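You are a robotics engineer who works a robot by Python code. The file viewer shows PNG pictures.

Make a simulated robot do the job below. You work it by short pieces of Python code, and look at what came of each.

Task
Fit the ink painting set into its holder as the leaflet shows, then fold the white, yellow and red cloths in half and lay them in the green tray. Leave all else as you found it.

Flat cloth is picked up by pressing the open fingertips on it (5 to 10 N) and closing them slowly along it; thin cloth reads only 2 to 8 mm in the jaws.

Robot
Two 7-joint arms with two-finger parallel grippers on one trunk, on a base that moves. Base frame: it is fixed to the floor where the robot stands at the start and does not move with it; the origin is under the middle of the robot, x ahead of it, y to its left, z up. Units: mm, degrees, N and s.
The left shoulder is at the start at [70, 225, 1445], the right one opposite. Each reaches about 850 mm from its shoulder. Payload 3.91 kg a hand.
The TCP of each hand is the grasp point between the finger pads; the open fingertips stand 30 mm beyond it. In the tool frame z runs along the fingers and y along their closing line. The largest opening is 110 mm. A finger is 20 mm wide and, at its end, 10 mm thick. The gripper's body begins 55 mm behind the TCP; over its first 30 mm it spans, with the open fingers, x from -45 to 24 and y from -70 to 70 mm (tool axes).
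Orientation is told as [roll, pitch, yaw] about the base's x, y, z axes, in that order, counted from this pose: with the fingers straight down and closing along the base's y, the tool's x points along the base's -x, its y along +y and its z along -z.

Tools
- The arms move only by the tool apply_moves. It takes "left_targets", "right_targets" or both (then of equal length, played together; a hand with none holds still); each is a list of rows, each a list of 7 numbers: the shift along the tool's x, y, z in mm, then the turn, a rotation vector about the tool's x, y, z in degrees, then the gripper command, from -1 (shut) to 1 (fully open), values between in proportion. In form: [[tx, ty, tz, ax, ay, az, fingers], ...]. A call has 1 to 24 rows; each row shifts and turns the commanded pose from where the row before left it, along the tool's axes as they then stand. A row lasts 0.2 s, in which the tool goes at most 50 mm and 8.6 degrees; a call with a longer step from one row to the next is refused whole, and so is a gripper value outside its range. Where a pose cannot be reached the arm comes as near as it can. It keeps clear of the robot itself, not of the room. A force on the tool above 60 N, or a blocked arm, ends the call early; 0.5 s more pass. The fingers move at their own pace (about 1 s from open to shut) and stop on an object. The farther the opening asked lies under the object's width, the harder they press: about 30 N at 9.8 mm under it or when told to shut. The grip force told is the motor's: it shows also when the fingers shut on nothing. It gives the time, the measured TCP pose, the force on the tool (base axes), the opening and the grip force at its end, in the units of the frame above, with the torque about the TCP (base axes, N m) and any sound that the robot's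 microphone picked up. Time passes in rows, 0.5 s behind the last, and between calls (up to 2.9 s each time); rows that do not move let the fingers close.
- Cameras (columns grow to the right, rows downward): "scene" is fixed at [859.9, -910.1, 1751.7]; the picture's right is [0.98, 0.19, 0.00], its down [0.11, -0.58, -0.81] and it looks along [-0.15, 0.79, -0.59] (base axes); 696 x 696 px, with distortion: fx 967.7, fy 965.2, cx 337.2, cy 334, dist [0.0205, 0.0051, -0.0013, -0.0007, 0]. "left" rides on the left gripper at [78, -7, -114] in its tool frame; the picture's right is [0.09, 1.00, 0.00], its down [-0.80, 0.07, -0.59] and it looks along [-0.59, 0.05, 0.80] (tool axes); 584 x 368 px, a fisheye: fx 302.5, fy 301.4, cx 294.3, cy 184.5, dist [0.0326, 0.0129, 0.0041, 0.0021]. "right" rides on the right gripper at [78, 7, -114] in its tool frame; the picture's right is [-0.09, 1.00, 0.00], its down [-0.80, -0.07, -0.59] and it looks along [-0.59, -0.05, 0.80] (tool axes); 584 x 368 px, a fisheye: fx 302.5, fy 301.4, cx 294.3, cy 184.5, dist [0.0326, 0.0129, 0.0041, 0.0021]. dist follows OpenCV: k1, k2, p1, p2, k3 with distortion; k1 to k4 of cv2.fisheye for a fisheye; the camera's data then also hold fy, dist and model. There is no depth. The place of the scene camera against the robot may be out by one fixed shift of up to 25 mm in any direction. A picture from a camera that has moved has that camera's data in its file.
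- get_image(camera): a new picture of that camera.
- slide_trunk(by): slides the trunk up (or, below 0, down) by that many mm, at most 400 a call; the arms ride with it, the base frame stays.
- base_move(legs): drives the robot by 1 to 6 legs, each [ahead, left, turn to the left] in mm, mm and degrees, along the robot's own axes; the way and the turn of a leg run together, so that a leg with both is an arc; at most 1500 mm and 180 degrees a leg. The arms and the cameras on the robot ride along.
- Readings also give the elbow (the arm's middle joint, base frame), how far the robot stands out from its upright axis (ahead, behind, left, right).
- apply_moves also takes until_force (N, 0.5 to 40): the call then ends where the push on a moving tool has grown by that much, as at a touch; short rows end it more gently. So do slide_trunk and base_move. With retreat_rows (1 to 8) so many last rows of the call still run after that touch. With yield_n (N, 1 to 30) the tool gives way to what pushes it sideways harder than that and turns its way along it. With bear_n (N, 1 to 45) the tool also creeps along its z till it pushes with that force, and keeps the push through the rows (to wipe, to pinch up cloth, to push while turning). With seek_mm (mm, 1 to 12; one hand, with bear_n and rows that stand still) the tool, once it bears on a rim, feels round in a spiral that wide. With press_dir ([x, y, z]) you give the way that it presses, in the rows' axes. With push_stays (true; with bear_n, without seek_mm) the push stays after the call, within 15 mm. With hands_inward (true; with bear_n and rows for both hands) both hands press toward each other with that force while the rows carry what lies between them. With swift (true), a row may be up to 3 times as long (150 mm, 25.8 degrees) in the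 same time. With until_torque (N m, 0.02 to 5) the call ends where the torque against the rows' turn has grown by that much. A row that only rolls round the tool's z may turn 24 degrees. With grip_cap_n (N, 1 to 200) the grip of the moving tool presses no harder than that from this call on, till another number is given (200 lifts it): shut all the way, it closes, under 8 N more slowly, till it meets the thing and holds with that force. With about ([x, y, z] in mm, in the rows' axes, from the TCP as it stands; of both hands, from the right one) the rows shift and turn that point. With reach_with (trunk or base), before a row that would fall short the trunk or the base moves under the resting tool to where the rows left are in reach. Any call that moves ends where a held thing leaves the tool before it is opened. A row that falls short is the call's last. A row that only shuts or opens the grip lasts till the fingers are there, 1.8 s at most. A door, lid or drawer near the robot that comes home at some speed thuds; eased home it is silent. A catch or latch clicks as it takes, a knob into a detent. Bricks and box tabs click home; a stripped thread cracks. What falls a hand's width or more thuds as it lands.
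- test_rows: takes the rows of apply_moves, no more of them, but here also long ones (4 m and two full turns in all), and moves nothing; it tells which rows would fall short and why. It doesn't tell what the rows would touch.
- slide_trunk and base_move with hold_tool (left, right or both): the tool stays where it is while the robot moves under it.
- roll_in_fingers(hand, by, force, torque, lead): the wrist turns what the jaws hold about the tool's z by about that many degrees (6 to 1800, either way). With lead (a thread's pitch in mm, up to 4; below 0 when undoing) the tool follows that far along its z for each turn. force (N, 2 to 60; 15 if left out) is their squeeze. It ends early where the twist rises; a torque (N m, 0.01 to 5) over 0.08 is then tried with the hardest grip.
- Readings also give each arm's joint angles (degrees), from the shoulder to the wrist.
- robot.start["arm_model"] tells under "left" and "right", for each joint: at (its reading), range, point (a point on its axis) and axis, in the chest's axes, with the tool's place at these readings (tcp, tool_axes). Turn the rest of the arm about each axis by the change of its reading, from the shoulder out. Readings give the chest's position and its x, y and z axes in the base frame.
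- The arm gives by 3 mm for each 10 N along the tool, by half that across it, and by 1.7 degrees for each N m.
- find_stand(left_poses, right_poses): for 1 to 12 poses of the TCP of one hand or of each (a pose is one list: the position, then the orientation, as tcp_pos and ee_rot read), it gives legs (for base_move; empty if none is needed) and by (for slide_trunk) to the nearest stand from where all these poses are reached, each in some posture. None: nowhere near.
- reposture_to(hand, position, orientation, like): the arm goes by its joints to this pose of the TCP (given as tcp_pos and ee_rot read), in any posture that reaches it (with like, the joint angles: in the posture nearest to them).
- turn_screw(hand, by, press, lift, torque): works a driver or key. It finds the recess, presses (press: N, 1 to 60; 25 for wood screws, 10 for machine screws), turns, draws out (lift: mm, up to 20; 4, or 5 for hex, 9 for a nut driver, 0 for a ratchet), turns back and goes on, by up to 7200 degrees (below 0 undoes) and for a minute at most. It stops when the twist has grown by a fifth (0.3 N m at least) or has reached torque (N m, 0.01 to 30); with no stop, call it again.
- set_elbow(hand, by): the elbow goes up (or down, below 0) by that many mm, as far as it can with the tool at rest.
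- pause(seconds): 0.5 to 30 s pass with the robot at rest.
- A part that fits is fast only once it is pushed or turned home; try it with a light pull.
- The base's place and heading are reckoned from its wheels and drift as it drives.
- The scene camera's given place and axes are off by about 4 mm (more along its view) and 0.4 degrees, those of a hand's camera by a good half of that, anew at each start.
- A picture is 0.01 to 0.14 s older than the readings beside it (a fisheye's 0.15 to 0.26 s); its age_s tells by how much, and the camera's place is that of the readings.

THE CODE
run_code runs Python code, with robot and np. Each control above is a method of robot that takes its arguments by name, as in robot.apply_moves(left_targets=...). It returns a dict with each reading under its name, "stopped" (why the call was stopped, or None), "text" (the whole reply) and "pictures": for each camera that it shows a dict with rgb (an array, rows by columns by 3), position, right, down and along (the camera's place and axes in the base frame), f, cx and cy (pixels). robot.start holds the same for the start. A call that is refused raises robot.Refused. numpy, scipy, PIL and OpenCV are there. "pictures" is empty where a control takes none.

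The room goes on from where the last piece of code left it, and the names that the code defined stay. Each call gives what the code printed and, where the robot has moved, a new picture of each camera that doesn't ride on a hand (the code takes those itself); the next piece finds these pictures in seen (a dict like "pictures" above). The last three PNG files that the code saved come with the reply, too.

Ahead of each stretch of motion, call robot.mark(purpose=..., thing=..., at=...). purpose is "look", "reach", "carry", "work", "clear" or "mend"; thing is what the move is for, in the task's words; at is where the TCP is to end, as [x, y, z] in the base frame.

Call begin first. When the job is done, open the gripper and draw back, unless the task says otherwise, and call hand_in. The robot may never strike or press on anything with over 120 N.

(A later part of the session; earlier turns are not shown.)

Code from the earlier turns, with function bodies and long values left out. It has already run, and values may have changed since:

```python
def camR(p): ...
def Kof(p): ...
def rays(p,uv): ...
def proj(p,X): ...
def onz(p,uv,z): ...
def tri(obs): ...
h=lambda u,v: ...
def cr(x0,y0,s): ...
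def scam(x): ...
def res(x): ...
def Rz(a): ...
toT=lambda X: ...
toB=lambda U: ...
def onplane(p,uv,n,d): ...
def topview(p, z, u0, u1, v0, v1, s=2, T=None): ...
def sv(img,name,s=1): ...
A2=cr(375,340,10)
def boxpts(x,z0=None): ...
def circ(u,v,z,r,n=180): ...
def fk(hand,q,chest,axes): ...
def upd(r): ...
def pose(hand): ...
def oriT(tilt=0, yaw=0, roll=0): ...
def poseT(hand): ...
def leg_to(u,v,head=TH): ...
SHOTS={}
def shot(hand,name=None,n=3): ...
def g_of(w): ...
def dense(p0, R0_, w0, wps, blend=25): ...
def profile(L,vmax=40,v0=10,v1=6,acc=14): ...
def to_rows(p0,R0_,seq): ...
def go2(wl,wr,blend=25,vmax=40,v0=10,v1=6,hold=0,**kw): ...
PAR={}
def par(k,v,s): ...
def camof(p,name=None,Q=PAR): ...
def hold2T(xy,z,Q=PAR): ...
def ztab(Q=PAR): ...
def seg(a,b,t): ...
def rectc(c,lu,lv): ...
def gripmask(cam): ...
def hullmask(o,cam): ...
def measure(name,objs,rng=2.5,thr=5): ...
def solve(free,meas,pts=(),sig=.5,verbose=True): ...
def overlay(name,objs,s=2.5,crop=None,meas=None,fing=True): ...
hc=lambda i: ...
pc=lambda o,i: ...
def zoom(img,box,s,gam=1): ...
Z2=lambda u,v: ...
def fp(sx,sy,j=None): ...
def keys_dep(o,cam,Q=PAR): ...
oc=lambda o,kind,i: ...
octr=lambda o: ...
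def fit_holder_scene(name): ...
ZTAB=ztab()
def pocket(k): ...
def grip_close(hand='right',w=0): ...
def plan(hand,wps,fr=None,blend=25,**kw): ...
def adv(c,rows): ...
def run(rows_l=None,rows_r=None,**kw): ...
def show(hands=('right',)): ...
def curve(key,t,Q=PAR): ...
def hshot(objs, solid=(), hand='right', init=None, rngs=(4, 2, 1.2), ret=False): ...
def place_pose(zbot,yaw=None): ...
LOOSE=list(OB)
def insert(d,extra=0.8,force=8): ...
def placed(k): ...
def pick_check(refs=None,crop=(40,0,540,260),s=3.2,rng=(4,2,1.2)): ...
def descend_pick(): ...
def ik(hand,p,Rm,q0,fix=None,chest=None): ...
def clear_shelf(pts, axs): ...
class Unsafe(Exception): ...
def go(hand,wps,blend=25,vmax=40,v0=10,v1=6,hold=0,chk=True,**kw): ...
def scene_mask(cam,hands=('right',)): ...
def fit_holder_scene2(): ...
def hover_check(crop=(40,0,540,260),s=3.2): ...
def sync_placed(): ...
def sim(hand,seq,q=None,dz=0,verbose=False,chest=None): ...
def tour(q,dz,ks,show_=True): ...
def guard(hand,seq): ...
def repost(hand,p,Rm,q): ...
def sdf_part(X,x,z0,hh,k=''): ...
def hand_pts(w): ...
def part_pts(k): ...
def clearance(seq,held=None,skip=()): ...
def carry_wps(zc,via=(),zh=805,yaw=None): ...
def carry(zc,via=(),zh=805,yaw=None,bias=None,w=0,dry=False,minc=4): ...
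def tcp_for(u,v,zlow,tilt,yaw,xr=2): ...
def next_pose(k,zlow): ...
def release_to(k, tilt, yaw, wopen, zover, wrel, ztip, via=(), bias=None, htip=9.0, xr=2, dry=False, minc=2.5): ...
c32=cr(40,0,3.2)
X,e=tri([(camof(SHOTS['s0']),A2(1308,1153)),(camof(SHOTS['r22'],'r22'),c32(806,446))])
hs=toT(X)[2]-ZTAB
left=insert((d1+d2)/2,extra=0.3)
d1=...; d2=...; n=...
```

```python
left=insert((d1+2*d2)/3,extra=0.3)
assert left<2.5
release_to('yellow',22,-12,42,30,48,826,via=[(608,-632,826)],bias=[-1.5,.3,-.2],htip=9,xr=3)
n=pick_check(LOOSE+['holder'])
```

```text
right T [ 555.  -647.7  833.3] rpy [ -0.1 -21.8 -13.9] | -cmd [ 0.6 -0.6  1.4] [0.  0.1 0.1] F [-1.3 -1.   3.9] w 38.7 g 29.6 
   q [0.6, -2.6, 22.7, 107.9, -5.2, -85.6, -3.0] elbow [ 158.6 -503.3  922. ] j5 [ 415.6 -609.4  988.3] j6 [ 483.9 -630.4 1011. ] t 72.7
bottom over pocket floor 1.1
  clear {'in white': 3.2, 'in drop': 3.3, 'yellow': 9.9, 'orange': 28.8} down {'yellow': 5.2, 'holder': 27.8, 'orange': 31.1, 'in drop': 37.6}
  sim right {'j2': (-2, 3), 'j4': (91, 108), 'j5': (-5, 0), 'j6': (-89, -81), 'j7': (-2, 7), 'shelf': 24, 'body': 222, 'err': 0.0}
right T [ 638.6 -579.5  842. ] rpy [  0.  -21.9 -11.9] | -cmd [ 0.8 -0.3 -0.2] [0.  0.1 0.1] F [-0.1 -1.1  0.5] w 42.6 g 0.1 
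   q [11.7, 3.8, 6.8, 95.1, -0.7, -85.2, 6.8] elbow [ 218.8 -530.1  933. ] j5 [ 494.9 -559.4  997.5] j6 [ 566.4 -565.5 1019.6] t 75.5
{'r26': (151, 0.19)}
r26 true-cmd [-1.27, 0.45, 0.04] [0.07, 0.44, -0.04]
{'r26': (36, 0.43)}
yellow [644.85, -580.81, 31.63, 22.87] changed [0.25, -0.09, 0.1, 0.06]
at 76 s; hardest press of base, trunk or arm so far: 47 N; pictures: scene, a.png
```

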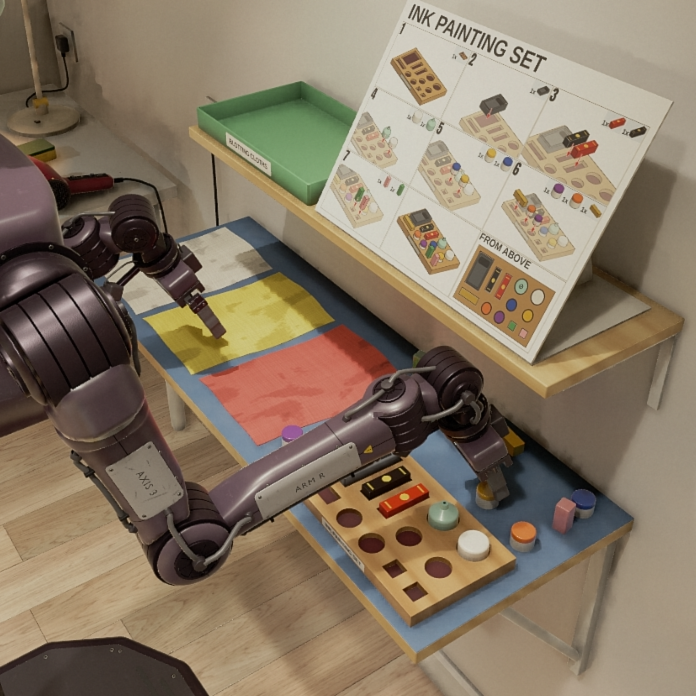

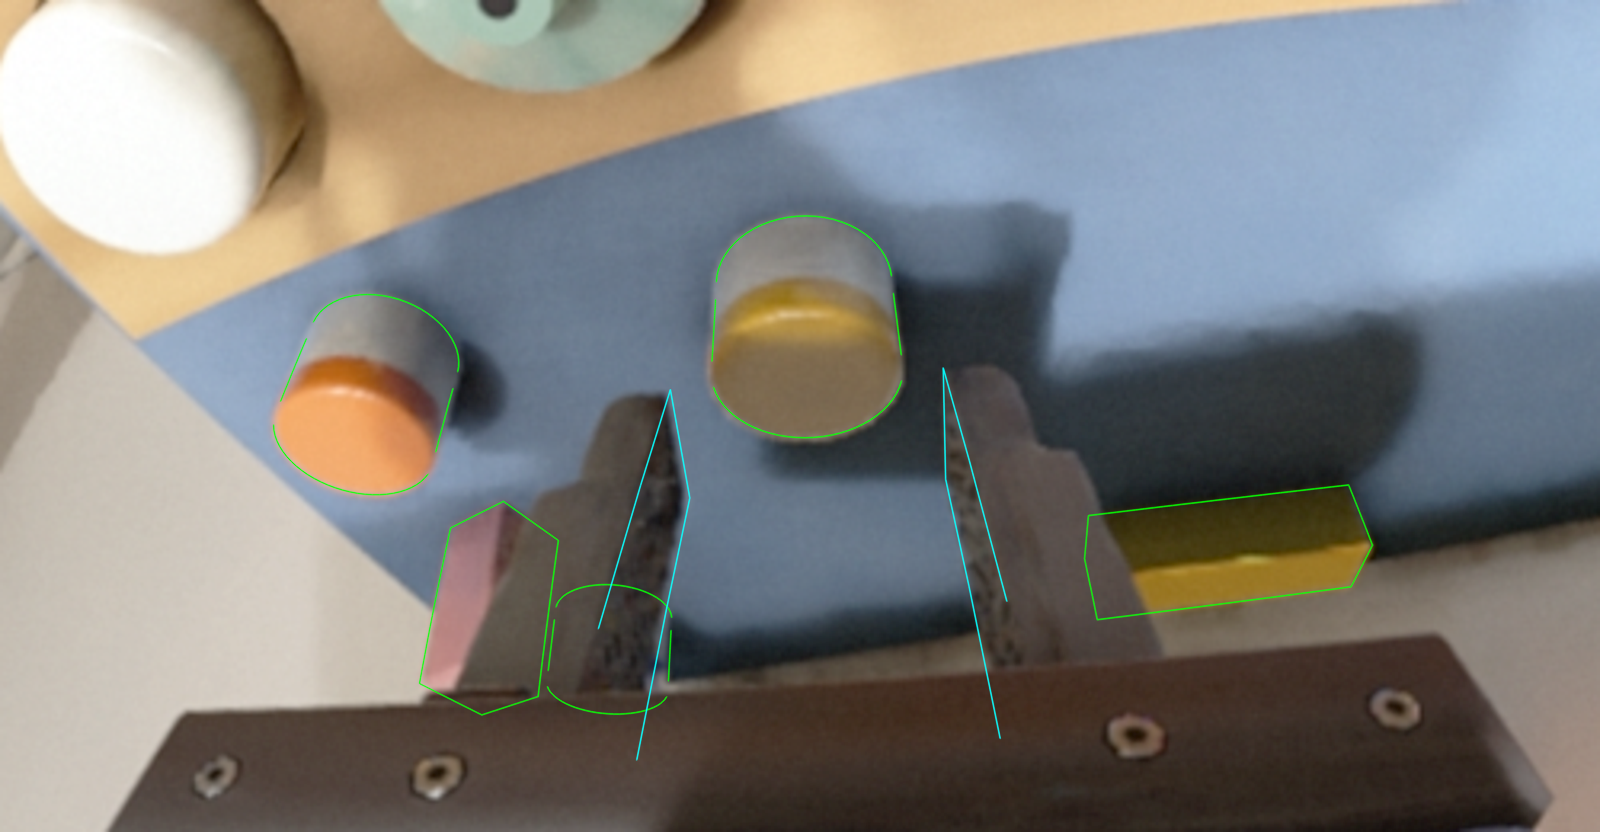

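```python
if descend_pick():
    carry(817,via=[(605,-636,825),(556,-648,826)],yaw=-24,bias=[-1.5,1.3,0.])
    d1,d2,n=hover_check()
```

```text
correction [0.24, -0.26, -21.17]
right T [ 638.7 -579.3  821.2] rpy [  0.  -21.9 -11.9] | -cmd [0.6 0.2 0.2] [0.  0.1 0.1] F [ 0.5  1.2 -0.3] w 42.6 g 0.0 
   q [10.9, 3.7, 6.6, 92.7, -0.6, -82.0, 6.8] elbow [ 214.5 -530.   932. ] j5 [ 494.2 -558.7  980.6] j6 [ 566.8 -564.9  998.6] t 76.8
  clear {'holder': 5.5, 'in white': 12.1, 'orange': 23.7, 'in drop': 24.9}
  sim right {'j2': (0, 3), 'j4': (93, 121), 'j5': (-1, 0), 'j6': (-91, -83), 'j7': (3, 6), 'shelf': 24, 'body': 227, 'err': 0.0}
grip 30.6 29.7
right T [ 498.3 -644.4  845.8] rpy [  0.1 -21.7 -23.9] | -cmd [ 0.5 -0.2  0.2] [ 0.  -0.2  0.1] F [-0.3  0.4  0.4] w 30.6 g 30.7 
   q [-10.3, -1.6, 19.5, 119.5, 0.7, -87.6, 5.1] elbow [ 102.5 -508.5  923. ] j5 [ 364.2 -594.   998.1] j6 [ 431.4 -616.5 1022.9] t 80.3
{'sx': (208, 0.11)}
holder [515.89, -541.17, -1.64, 800.0] moved [0.06, -0.02, -0.03, -0.0]
{'r27': (121, 0.19)}
r27 true-cmd [-0.32, 1.68, 0.04] [-0.01, -0.09, -0.03]
by grip: part-pocket [1.23, 0.39] bottom over rim 5.05 yaw 
{'r27': (21, 0.15), 'sx': (2, 0.06)}
by edges: part-pocket [0.78, 0.11] bottom over rim 5.96 [31.7 23. ]
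at 80 s; hardest press of base, trunk or arm so far: 47 N; pictures: scene, a.png, b.png
```

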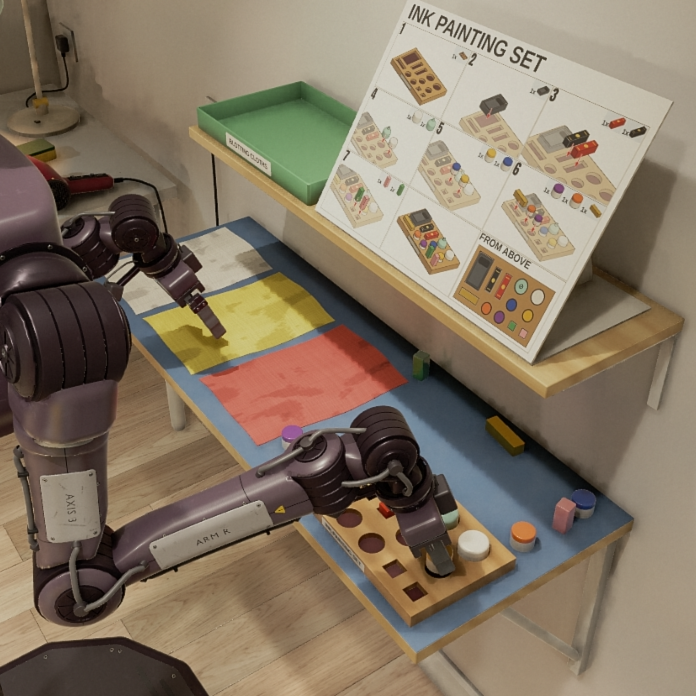

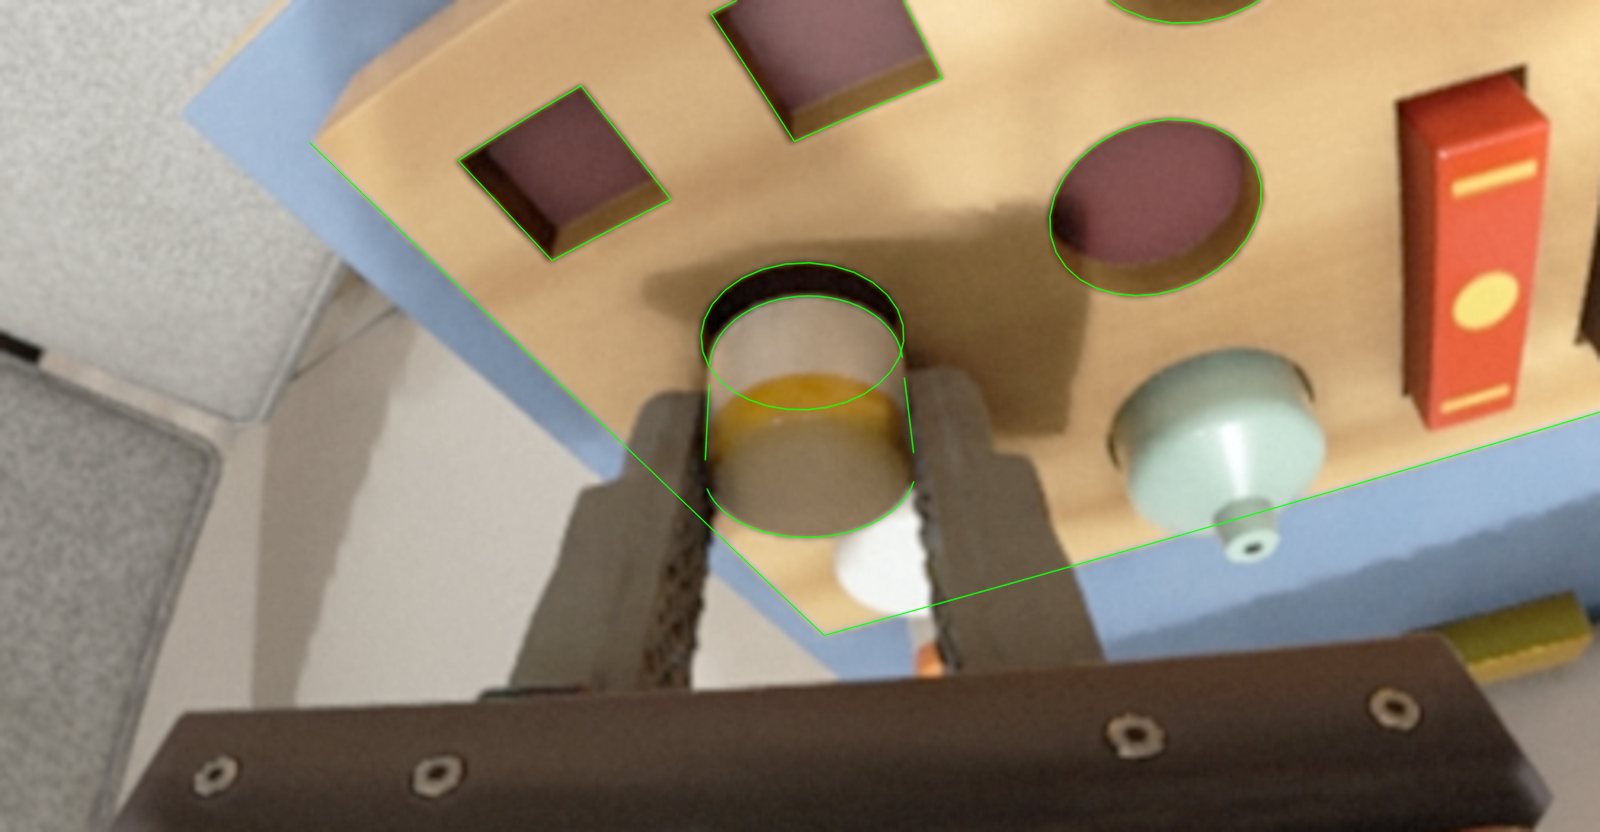

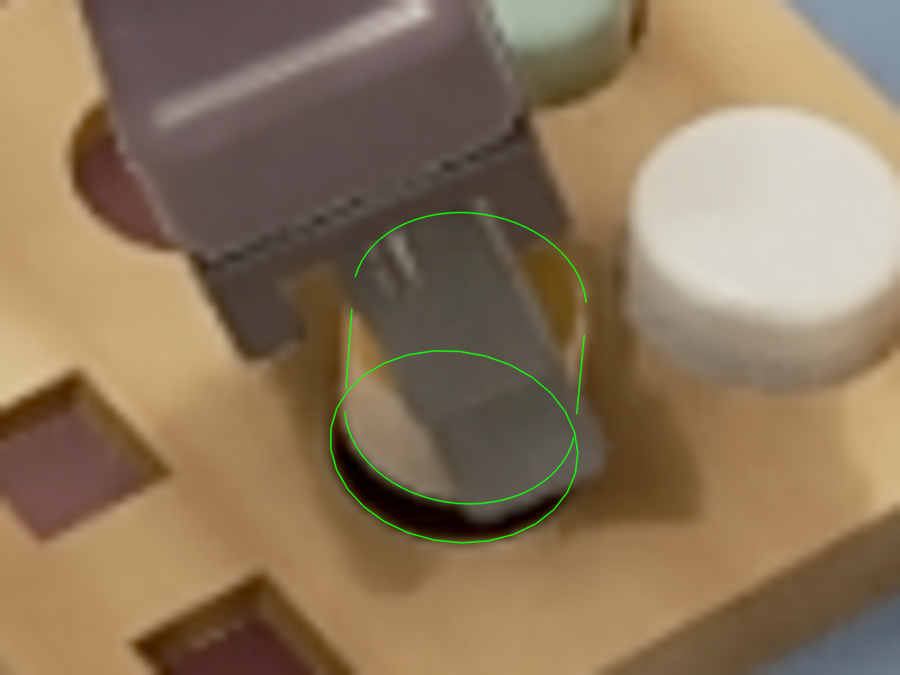

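```python
left=insert((d1+2*d2)/3,extra=0.3)
assert left<2.5
via=[(590,-645,828),(680,-626,826),(730,-636,820)]
release_to('blue',22,-12,42,30,41,828,via=via,bias=[-2.4,1.,-.4],htip=9,xr=3,dry=True)
```

```text
right T [ 497.9 -644.4  833.4] rpy [  0.1 -21.7 -23.9] | -cmd [1.  0.  0.8] [ 0.  -0.2  0.1] F [ 0.2  1.1 -0.8] w 30.6 g 30.2 
   q [-11.0, -1.7, 19.4, 118.2, 0.8, -85.5, 5.2] elbow [  99.  -507.8  924. ] j5 [ 363.  -594.   988.9] j6 [ 430.9 -616.7 1011.2] t 81.4
bottom over pocket floor 0.5
  clear {'pink': 0.4, 'in yellow': 4.0, 'blue': 9.1, 'in white': 15.1} down {'blue': 4.8, 'pink': 9.3, 'wall': 26.2, 'in white': 66.7}
  sim right {'j2': (-1, 9), 'j4': (61, 119), 'j5': (-5, 0), 'j6': (-90, -73), 'j7': (1, 8), 'shelf': 23, 'body': 226, 'err': 0.0}
at 81 s; hardest press of base, trunk or arm so far: 47 N; pictures: scene
```

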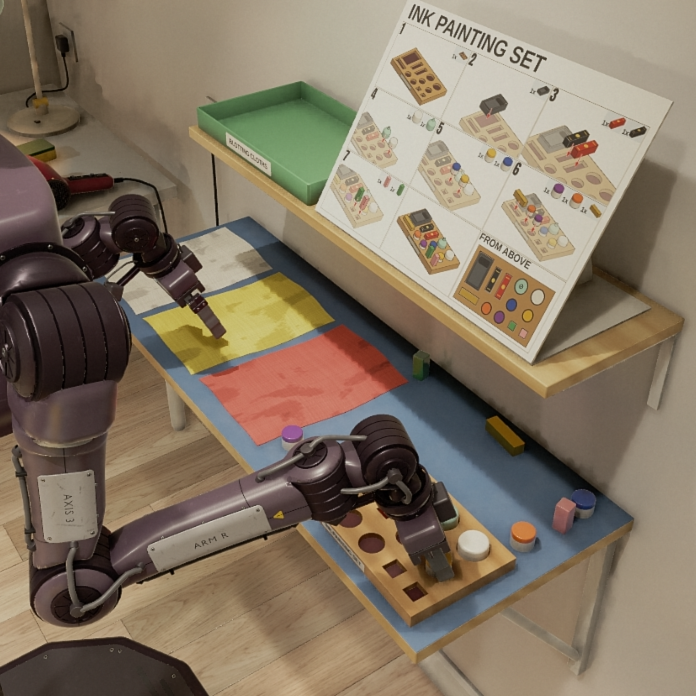

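```python
for via in ([(590,-640,828),(670,-610,826),(735,-618,824)],[(590,-640,830),(680,-615,830),(738,-630,830)],[(590,-645,832),(690,-655,834),(738,-664,832)]):
    release_to('blue',22,-12,42,30,41,830,via=via,bias=[-2.4,1.,-.4],htip=9,xr=3,dry=True)
```

```text
clear {'in yellow': 4.1, 'blue': 9.2, 'pink': 14.3, 'in drop': 14.4} down {'blue': 4.8, 'pink': 9.3, 'wall': 26.2, 'in white': 66.7}
  sim right {'j2': (-1, 9), 'j4': (61, 119), 'j5': (-5, 1), 'j6': (-90, -73), 'j7': (2, 9), 'shelf': 22, 'body': 226, 'err': 0.0}
  clear {'in yellow': 4.1, 'blue': 9.2, 'pink': 10.2, 'in drop': 15.5} down {'blue': 4.8, 'pink': 9.3, 'wall': 26.2, 'in white': 66.7}
  sim right {'j2': (-1, 9), 'j4': (61, 120), 'j5': (-5, 0), 'j6': (-90, -73), 'j7': (1, 9), 'shelf': 19, 'body': 226, 'err': 0.0}
  clear {'in yellow': 4.1, 'pink': 8.9, 'blue': 9.1, 'in drop': 18.5} down {'blue': 4.8, 'pink': 9.3, 'wall': 26.2, 'in white': 66.7}
  sim right {'j2': (-1, 9), 'j4': (61, 120), 'j5': (-4, 0), 'j6': (-90, -73), 'j7': (1, 6), 'shelf': 16, 'body': 226, 'err': 0.0}
at 81 s; hardest press of base, trunk or arm so far: 47 N; pictures: none, as the robot has not moved
```

```python
release_to('blue',22,-12,42,30,41,828,via=[(590,-640,828),(670,-610,826),(735,-618,824)],bias=[-2.4,1.,-.4],htip=9,xr=3)
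n=pick_check(['o_blue','o_pink','o_gold'])
```

```text
clear {'in yellow': 3.8, 'blue': 9.2, 'in drop': 13.8, 'pink': 14.4} down {'blue': 4.8, 'pink': 9.3, 'wall': 26.2, 'in white': 66.7}
  sim right {'j2': (-1, 9), 'j4': (61, 119), 'j5': (-5, 1), 'j6': (-90, -73), 'j7': (2, 9), 'shelf': 22, 'body': 226, 'err': 0.0}
right T [ 733.7 -665.6  841.9] rpy [  0.1 -22.  -11.8] | -cmd [ 1.  -1.  -0.5] [ 0.1 -0.   0.2] F [ 0.1  0.3 -0.5] w 40.5 g 0.0 
   q [32.7, 9.0, 14.5, 65.3, -5.8, -76.9, 1.5] elbow [ 314.3 -559.   984. ] j5 [ 588.7 -637.8 1007.9] j6 [ 661.6 -650.8 1019.7] t 85.0
{'r28': (110, 0.2)}
r28 true-cmd [-2.36, 0.5, 0.22] [0.03, 0.02, 0.17]
{'r28': (29, 0.31)}
blue [738.71, -666.22, 32.54, 22.68] changed [0.12, -0.91, 0.12, 0.13]
at 85 s; hardest press of base, trunk or arm so far: 47 N; pictures: scene, a.png
```

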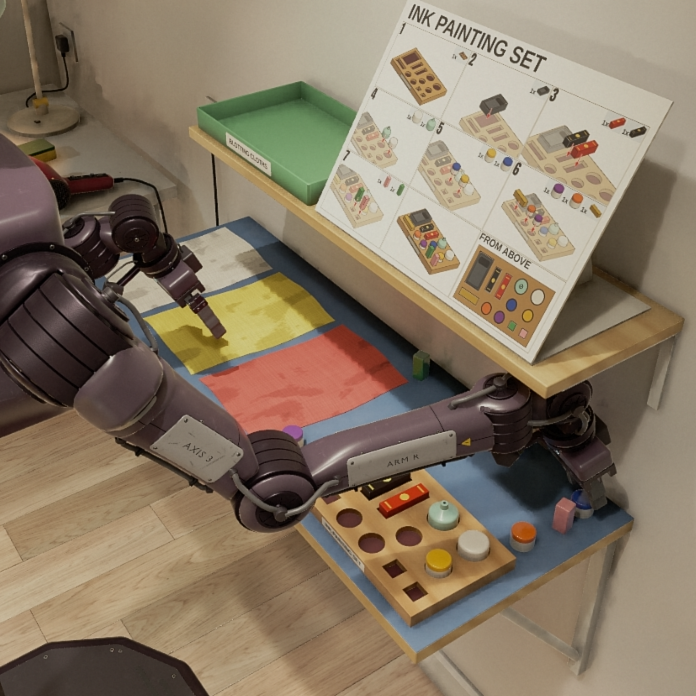

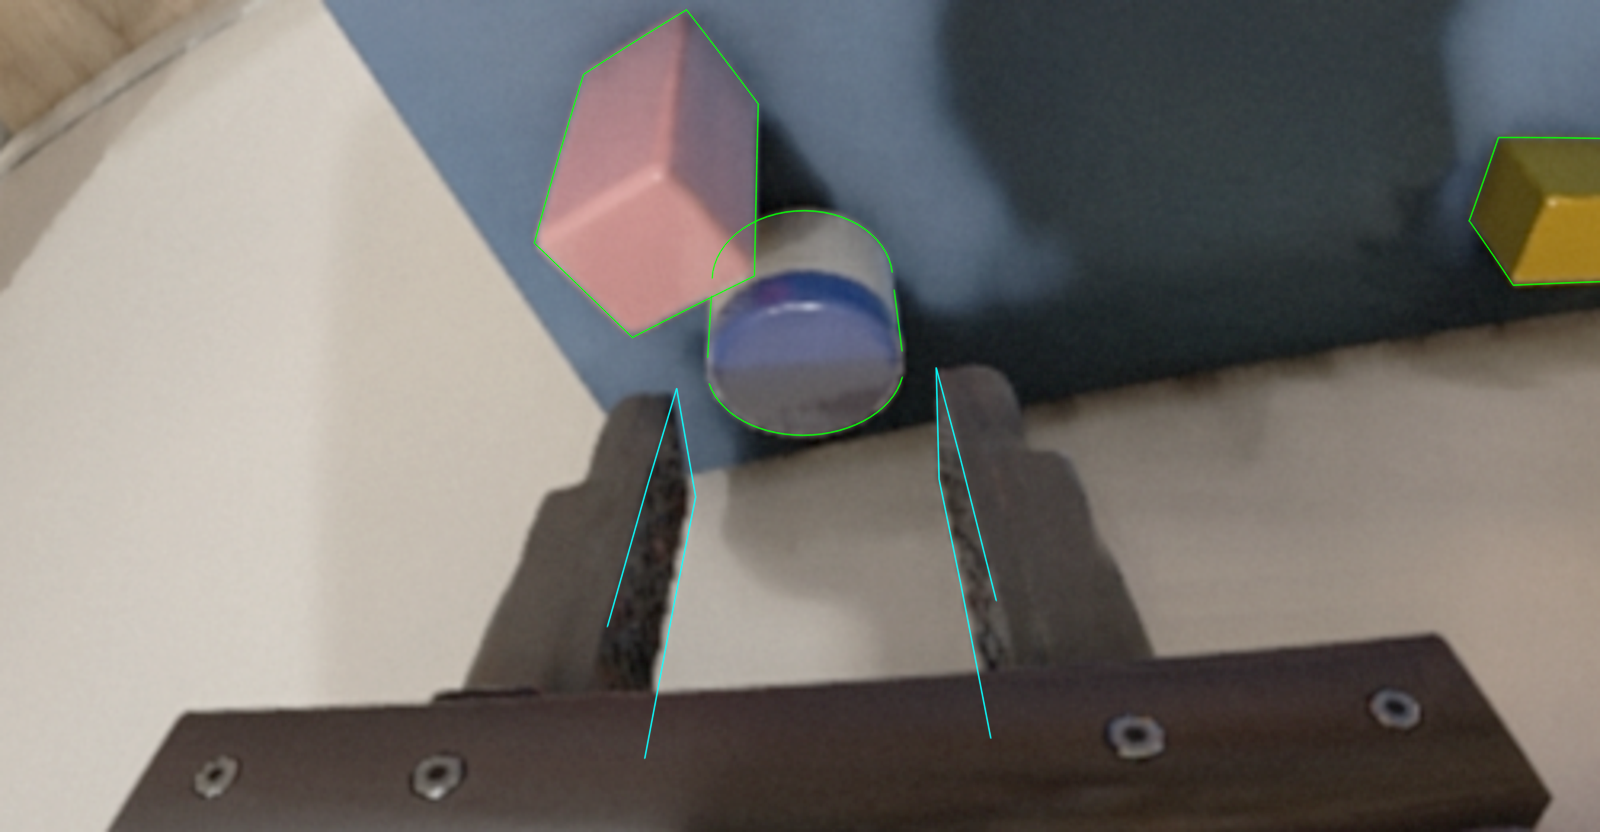

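```python
ok=descend_pick()
for via in ([(730,-622,812),(640,-610,820),(600,-602,840),(545,-592,843)],[(730,-622,812),(640,-620,820),(570,-636,828),(522,-626,828)],[(730,-622,812),(640,-615,820),(590,-618,832),(535,-612,834)]):
    try: carry(805,via=via,yaw=-15,dry=True)
    except Unsafe as e: print(e)
```

```text
correction [0.08, -0.44, -21.61]
right T [ 733.8 -665.7  819.8] rpy [  0.1 -21.9 -11.8] | -cmd [ 1.  -0.7 -1. ] [0.1 0.1 0.2] F [ 1.1 -0.7 -0.2] w 40.5 g 0.0 
   q [32.3, 9.2, 14.3, 62.3, -5.5, -73.6, 1.5] elbow [ 312.9 -558.9  982. ] j5 [ 588.  -638.6  990.2] j6 [ 661.4 -652.1  997.7] t 86.4
  clear {'holder': 5.5, 'in drop': 10.3, 'pink': 11.1, 'in red': 15.4}
  sim right {'j2': (0, 9), 'j4': (62, 125), 'j5': (-5, -1), 'j6': (-93, -74), 'j7': (1, 7), 'shelf': 19, 'body': 228, 'err': 0.0}
  clear {'holder': 5.5, 'pink': 11.1, 'in white': 12.7, 'in yellow': 12.9}
  sim right {'j2': (-3, 9), 'j4': (62, 124), 'j5': (-5, -2), 'j6': (-91, -74), 'j7': (0, 9), 'shelf': 22, 'body': 212, 'err': 0.0}
  clear {'holder': 5.5, 'in drop': 7.1, 'pink': 11.1, 'in red': 15.4}
  sim right {'j2': (-1, 9), 'j4': (62, 124), 'j5': (-5, -2), 'j6': (-92, -74), 'j7': (1, 8), 'shelf': 22, 'body': 223, 'err': 0.0}
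at 86 s; hardest press of base, trunk or arm so far: 47 N; pictures: scene
```

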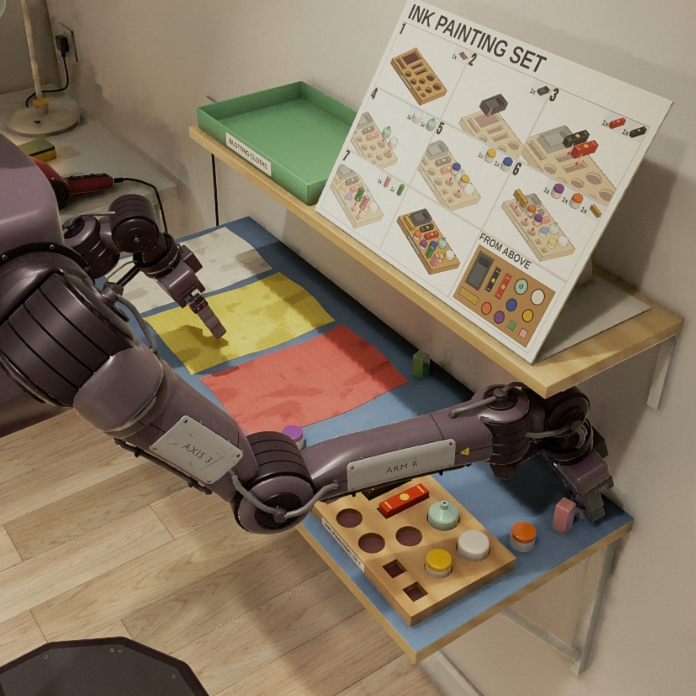

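```python
assert ok
carry(805,via=[(730,-622,812),(640,-620,820),(570,-634,829),(522,-622,829)],yaw=-15,bias=[-.8,1.,0.])
d1,d2,n=hover_check()
```

```text
clear {'holder': 5.5, 'pink': 11.1, 'in white': 13.6, 'in drop': 13.8}
  sim right {'j2': (-3, 9), 'j4': (62, 124), 'j5': (-5, -2), 'j6': (-91, -74), 'j7': (0, 9), 'shelf': 22, 'body': 214, 'err': 0.0}
grip 30.6 30.3
right T [ 499.1 -583.6  845.7] rpy [  0.  -21.9 -14.8] | -cmd [ 1.  -0.   0.1] [-0.   0.1  0.2] F [ 0.3 -0.1 -0.4] w 30.6 g 29.7 
   q [-13.4, -1.5, 12.9, 122.4, -8.3, -86.9, 11.6] elbow [  86.3 -507.5  925. ] j5 [ 357.  -562.6  999. ] j6 [ 428.  -565.7 1022.9] t 90.4
{'sx': (269, 0.12)}
holder [515.77, -541.12, -1.58, 800.0] moved [-0.12, 0.05, 0.06, -0.0]
{'r29': (150, 0.14)}
r29 true-cmd [0.31, 1.76, -0.3] [-0.13, 0.1, 0.04]
by grip: part-pocket [1.11, 0.64] bottom over rim 4.69 yaw 
{'r29': (20, 0.18), 'sx': (3, 0.19)}
by edges: part-pocket [0.24, 0.4] bottom over rim 4.82 [32.6 22.7]
at 90 s; hardest press of base, trunk or arm so far: 47 N; pictures: scene, a.png, b.png
```

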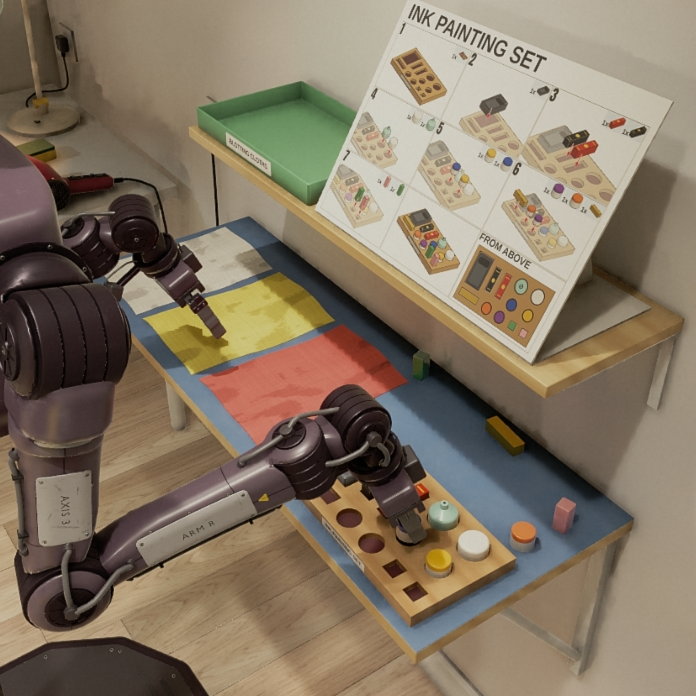

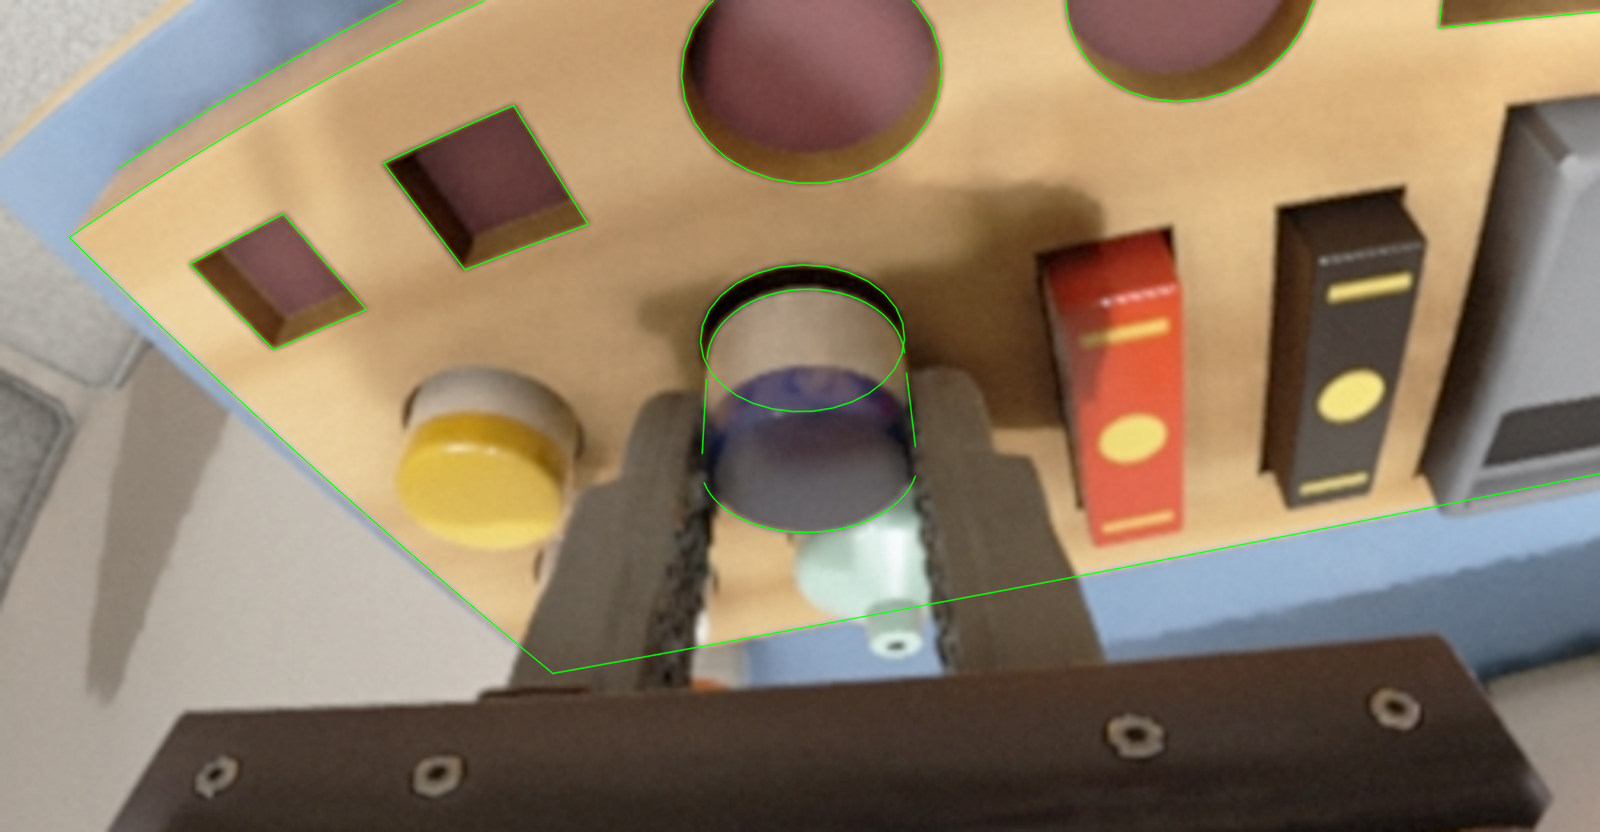

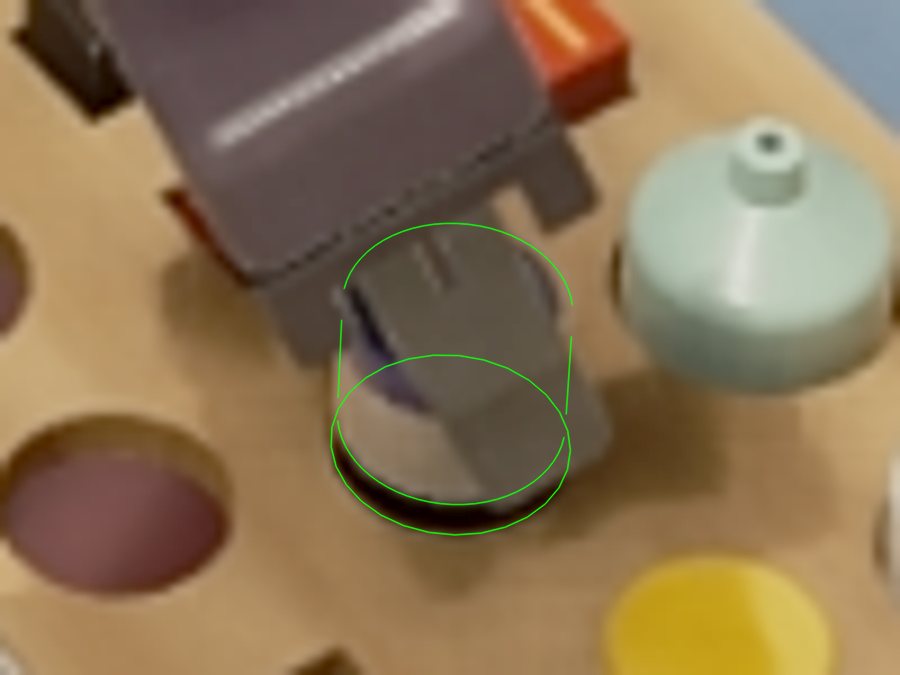

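```python
left=insert((d1+2*d2)/3,extra=0.3)
assert left<2.5
release_to('orange',22,-14,42,30,41,830,via=[(545,-640,832),(600,-660,828)],bias=[-1.7,1.1,-.1],htip=9,xr=3)
n=pick_check(LOOSE+['holder'])
```

```text
right T [ 498.6 -584.   833.4] rpy [  0.  -22.  -14.8] | -cmd [0.9 0.  0.5] [-0.  -0.   0.2] F [-0.9 -0.5  1.8] w 30.6 g 29.9 
   q [-14.3, -1.1, 12.7, 121.0, -8.1, -84.7, 11.9] elbow [  82.7 -509.5  926. ] j5 [ 355.2 -563.4  989.2] j6 [ 427.1 -566.5 1010.4] t 91.5
bottom over pocket floor 0.24
  clear {'in blue': 3.9, 'in red': 7.6, 'orange': 8.9, 'in drop': 10.2} down {'orange': 5.5, 'holder': 17.4, 'in white': 38.5, 'pink': 39.9}
  sim right {'j2': (-3, 3), 'j4': (90, 123), 'j5': (-10, -7), 'j6': (-90, -81), 'j7': (1, 12), 'shelf': 25, 'body': 213, 'err': 0.0}
right T [ 625.3 -663.6  841.3] rpy [  0.1 -22.1 -14.3] | -cmd [ 0.8 -0.7 -0.8] [ 0.1 -0.1 -0.3] F [-1.4 -0.3  0.5] w 40.8 g 0.1 
   q [12.7, 3.2, 21.3, 93.8, -8.6, -84.6, 2.3] elbow [ 222.2 -532.3  934. ] j5 [ 482.5 -632.   996.4] j6 [ 552.8 -646.8 1018.2] t 94.6
{'r30': (162, 0.22)}
r30 true-cmd [-0.85, 0.2, -0.41] [0.37, 0.16, -0.12]
{'r30': (36, 0.4)}
orange [631.28, -663.9, 31.2, 23.94] changed [0.28, 0.0, 0.2, 0.13]
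at 95 s; hardest press of base, trunk or arm so far: 47 N; pictures: scene, a.png
```

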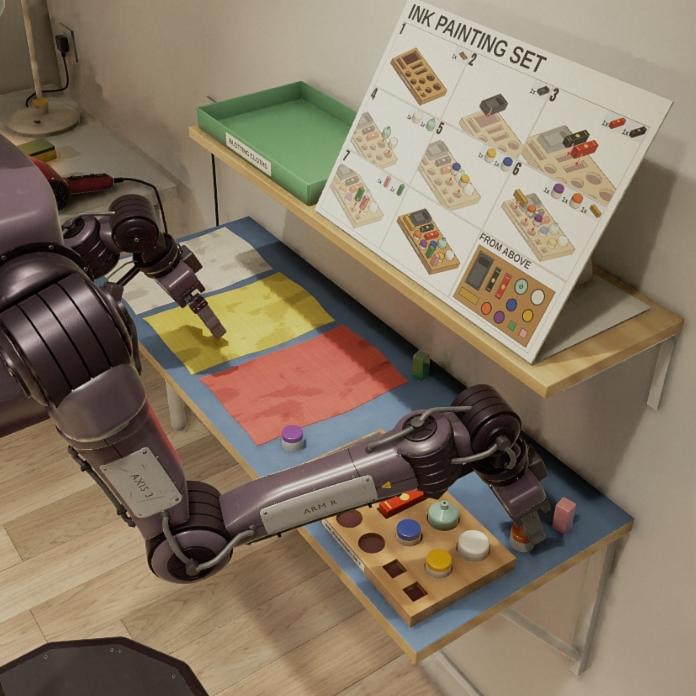

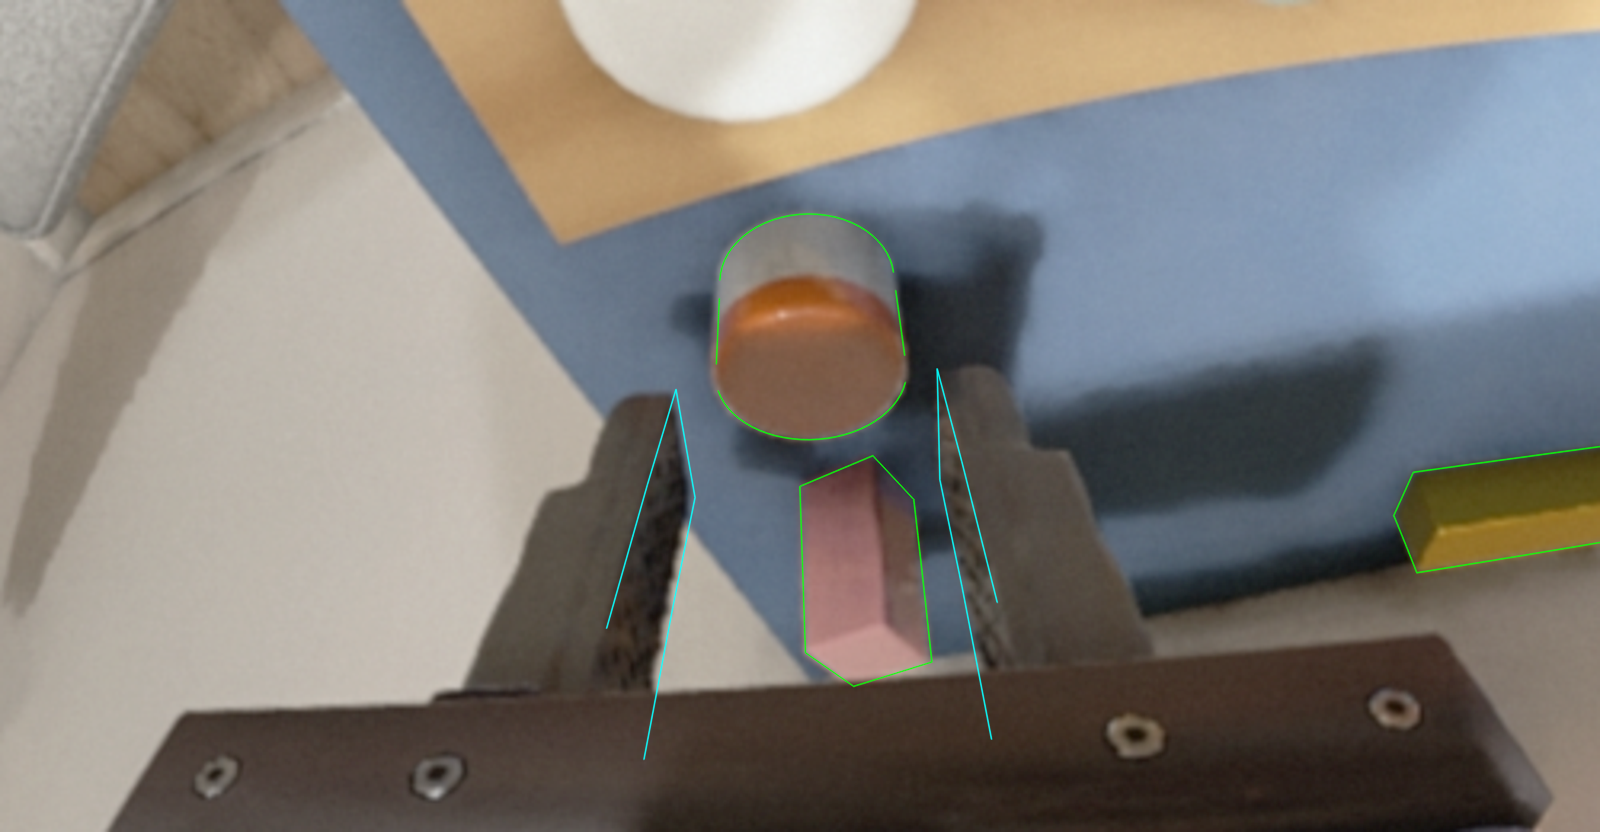

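```python
if descend_pick():
    carry(824,via=[(555,-640,829),(505,-590,829)],yaw=-8,bias=[0,1.,-.3])
    d1,d2,n=hover_check()
```

```text
correction [-0.49, 0.73, -20.65]
right T [ 624.8 -662.6  820.8] rpy [  0.1 -22.1 -14.3] | -cmd [ 0.8 -0.3 -0.7] [ 0.1 -0.1 -0.3] F [ 1.6  0.5 -1. ] w 40.8 g 0.1 
   q [11.7, 3.3, 20.8, 91.6, -8.3, -81.5, 2.5] elbow [ 217.3 -532.9  933. ] j5 [ 481.4 -630.5  980. ] j6 [ 552.8 -645.3  997.8] t 95.9
  clear {'holder': 5.5, 'in white': 13.6, 'in blue': 13.7, 'in drop': 16.6}
  sim right {'j2': (-6, 4), 'j4': (92, 132), 'j5': (-11, -8), 'j6': (-91, -82), 'j7': (0, 21), 'shelf': 23, 'body': 196, 'err': 0.0}
grip 30.6 29.7
right T [ 453.2 -515.   846. ] rpy [  0.3 -21.6  -8. ] | -cmd [ 0.9 -0.2  0.1] [-0.   0.2  0.1] F [ 0.4  0.2 -1.7] w 30.6 g 29.7 
   q [-24.3, 3.7, 1.7, 131.0, -10.0, -85.2, 19.9] elbow [  33.4 -531.9  941. ] j5 [ 310.7 -522.5 1003.4] j6 [ 381.2 -506.7 1023.8] t 100.0
{'sx': (271, 0.1)}
holder [515.6, -541.1, -1.49, 800.0] moved [-0.17, 0.02, 0.09, 0.0]
{'r31': (259, 0.16)}
r31 true-cmd [0.52, 0.13, -0.4] [-0.08, 0.05, 0.11]
by grip: part-pocket [0.7, -0.84] bottom over rim 4.89 yaw 
{'r31': (21, 0.25), 'sx': (3, 0.35)}
by edges: part-pocket [0.17, -1.05] bottom over rim 5.24 [31.3 24. ]
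at 100 s; hardest press of base, trunk or arm so far: 47 N; pictures: scene, a.png, b.png
```

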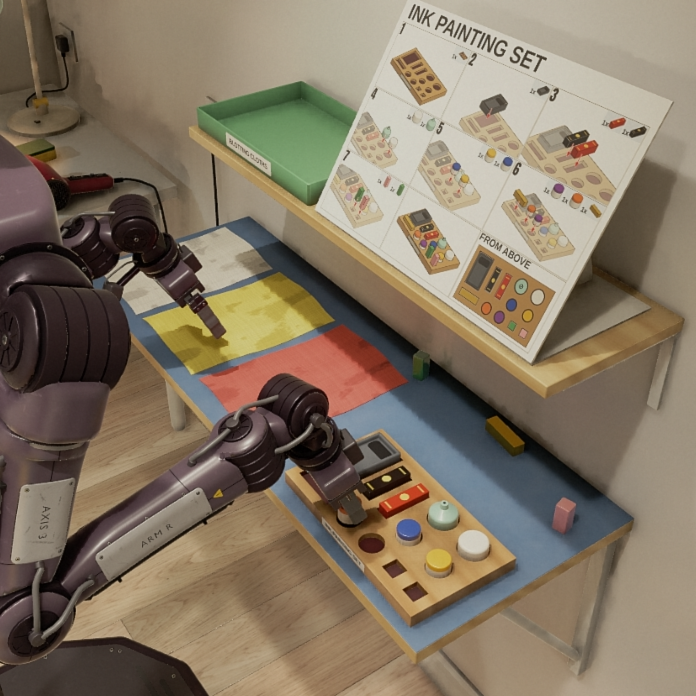

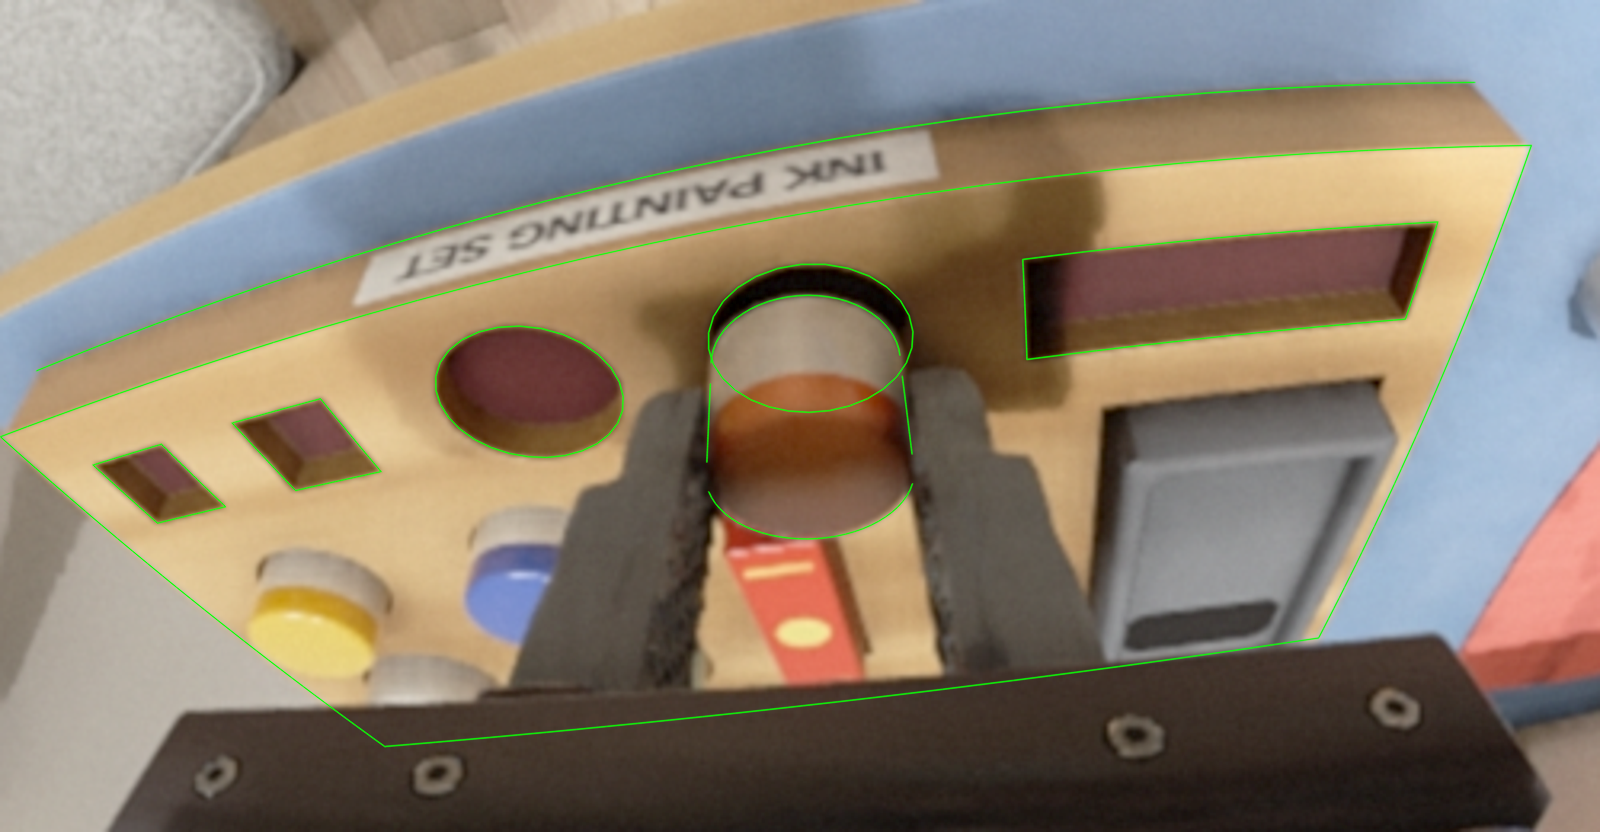

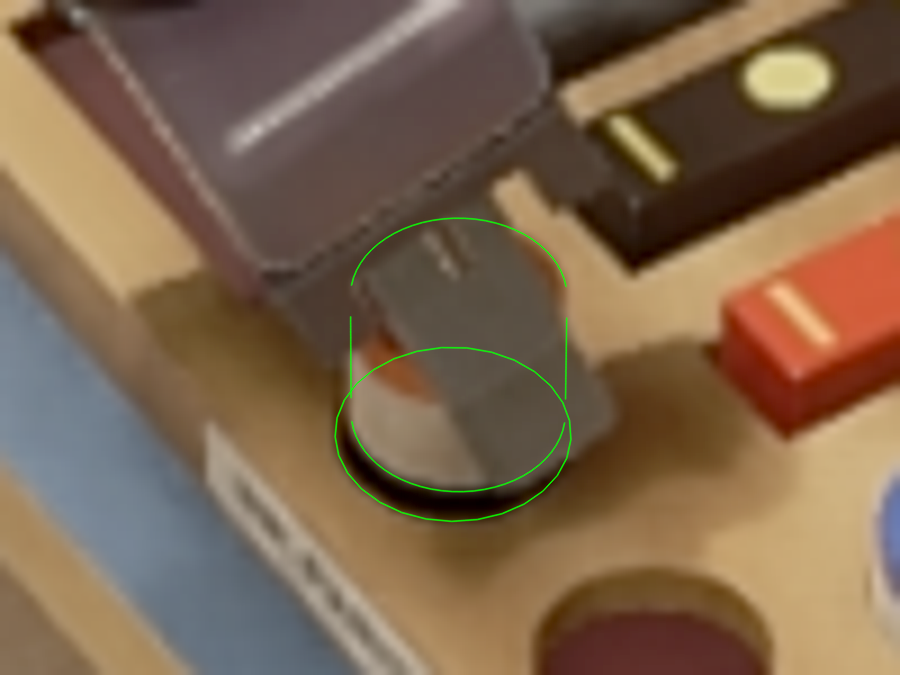

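```python
left=insert((d1+2*d2)/3,extra=0.3)
assert left<2.5
release_to('gold',22,-6.2,84,27,41,828,via=[(560,-505,828),(680,-500,820)],bias=[-1.6,-.9,-.2],htip=8.8,xr=2)
n=pick_check(['o_gold','o_pink','o_green'])
```

```text
right T [ 453.  -514.3  833.5] rpy [  0.2 -21.6  -7.9] | -cmd [ 1.  -0.4  0.5] [-0.1  0.2  0.2] F [ 0.1 -0.9  2.4] w 30.6 g 29.9 
   q [-24.9, 5.3, 0.8, 129.3, -9.6, -83.0, 21.1] elbow [  31.1 -539.6  942. ] j5 [ 310.  -523.   993.5] j6 [ 380.9 -505.7 1010.8] t 101.3
bottom over pocket floor 0.2
  clear {'in orange': 4.5, 'gold': 10.5, 'in stone': 12.0, 'in red': 14.7} down {'gold': 7.4, 'wall': 19.3, 'in stone': 67.7, 'holder': 74.9}
  sim right {'j2': (3, 4), 'j4': (65, 131), 'j5': (-9, -7), 'j6': (-90, -74), 'j7': (18, 20), 'shelf': 25, 'body': 244, 'err': 0.0}
right T [ 740.6 -500.8  838.3] rpy [  0.1 -21.7  -6.5] | -cmd [ 1.4 -0.6 -0.9] [ 0.1  0.3 -0.3] F [-0.4 -0.3  1.2] w 83.7 g 0.0 
   q [31.4, 3.5, -4.1, 68.7, -7.3, -78.1, 17.6] elbow [ 310.8 -523.5  976. ] j5 [ 595.4 -507.6 1004.8] j6 [ 668.1 -493.5 1016.7] t 105.0
{'r32': (87, 0.1)}
r32 true-cmd [-0.55, -0.63, -0.55] [-0.08, 0.06, -0.18]
{'r32': (58, 0.11)}
gold [746.96, -502.13, -6.1, 19.45, 69.1, 18.63] changed [-0.01, -0.01, 0.14, 0.02, -0.02, 0.03]
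at 105 s; hardest press of base, trunk or arm so far: 47 N; pictures: scene, a.png
```

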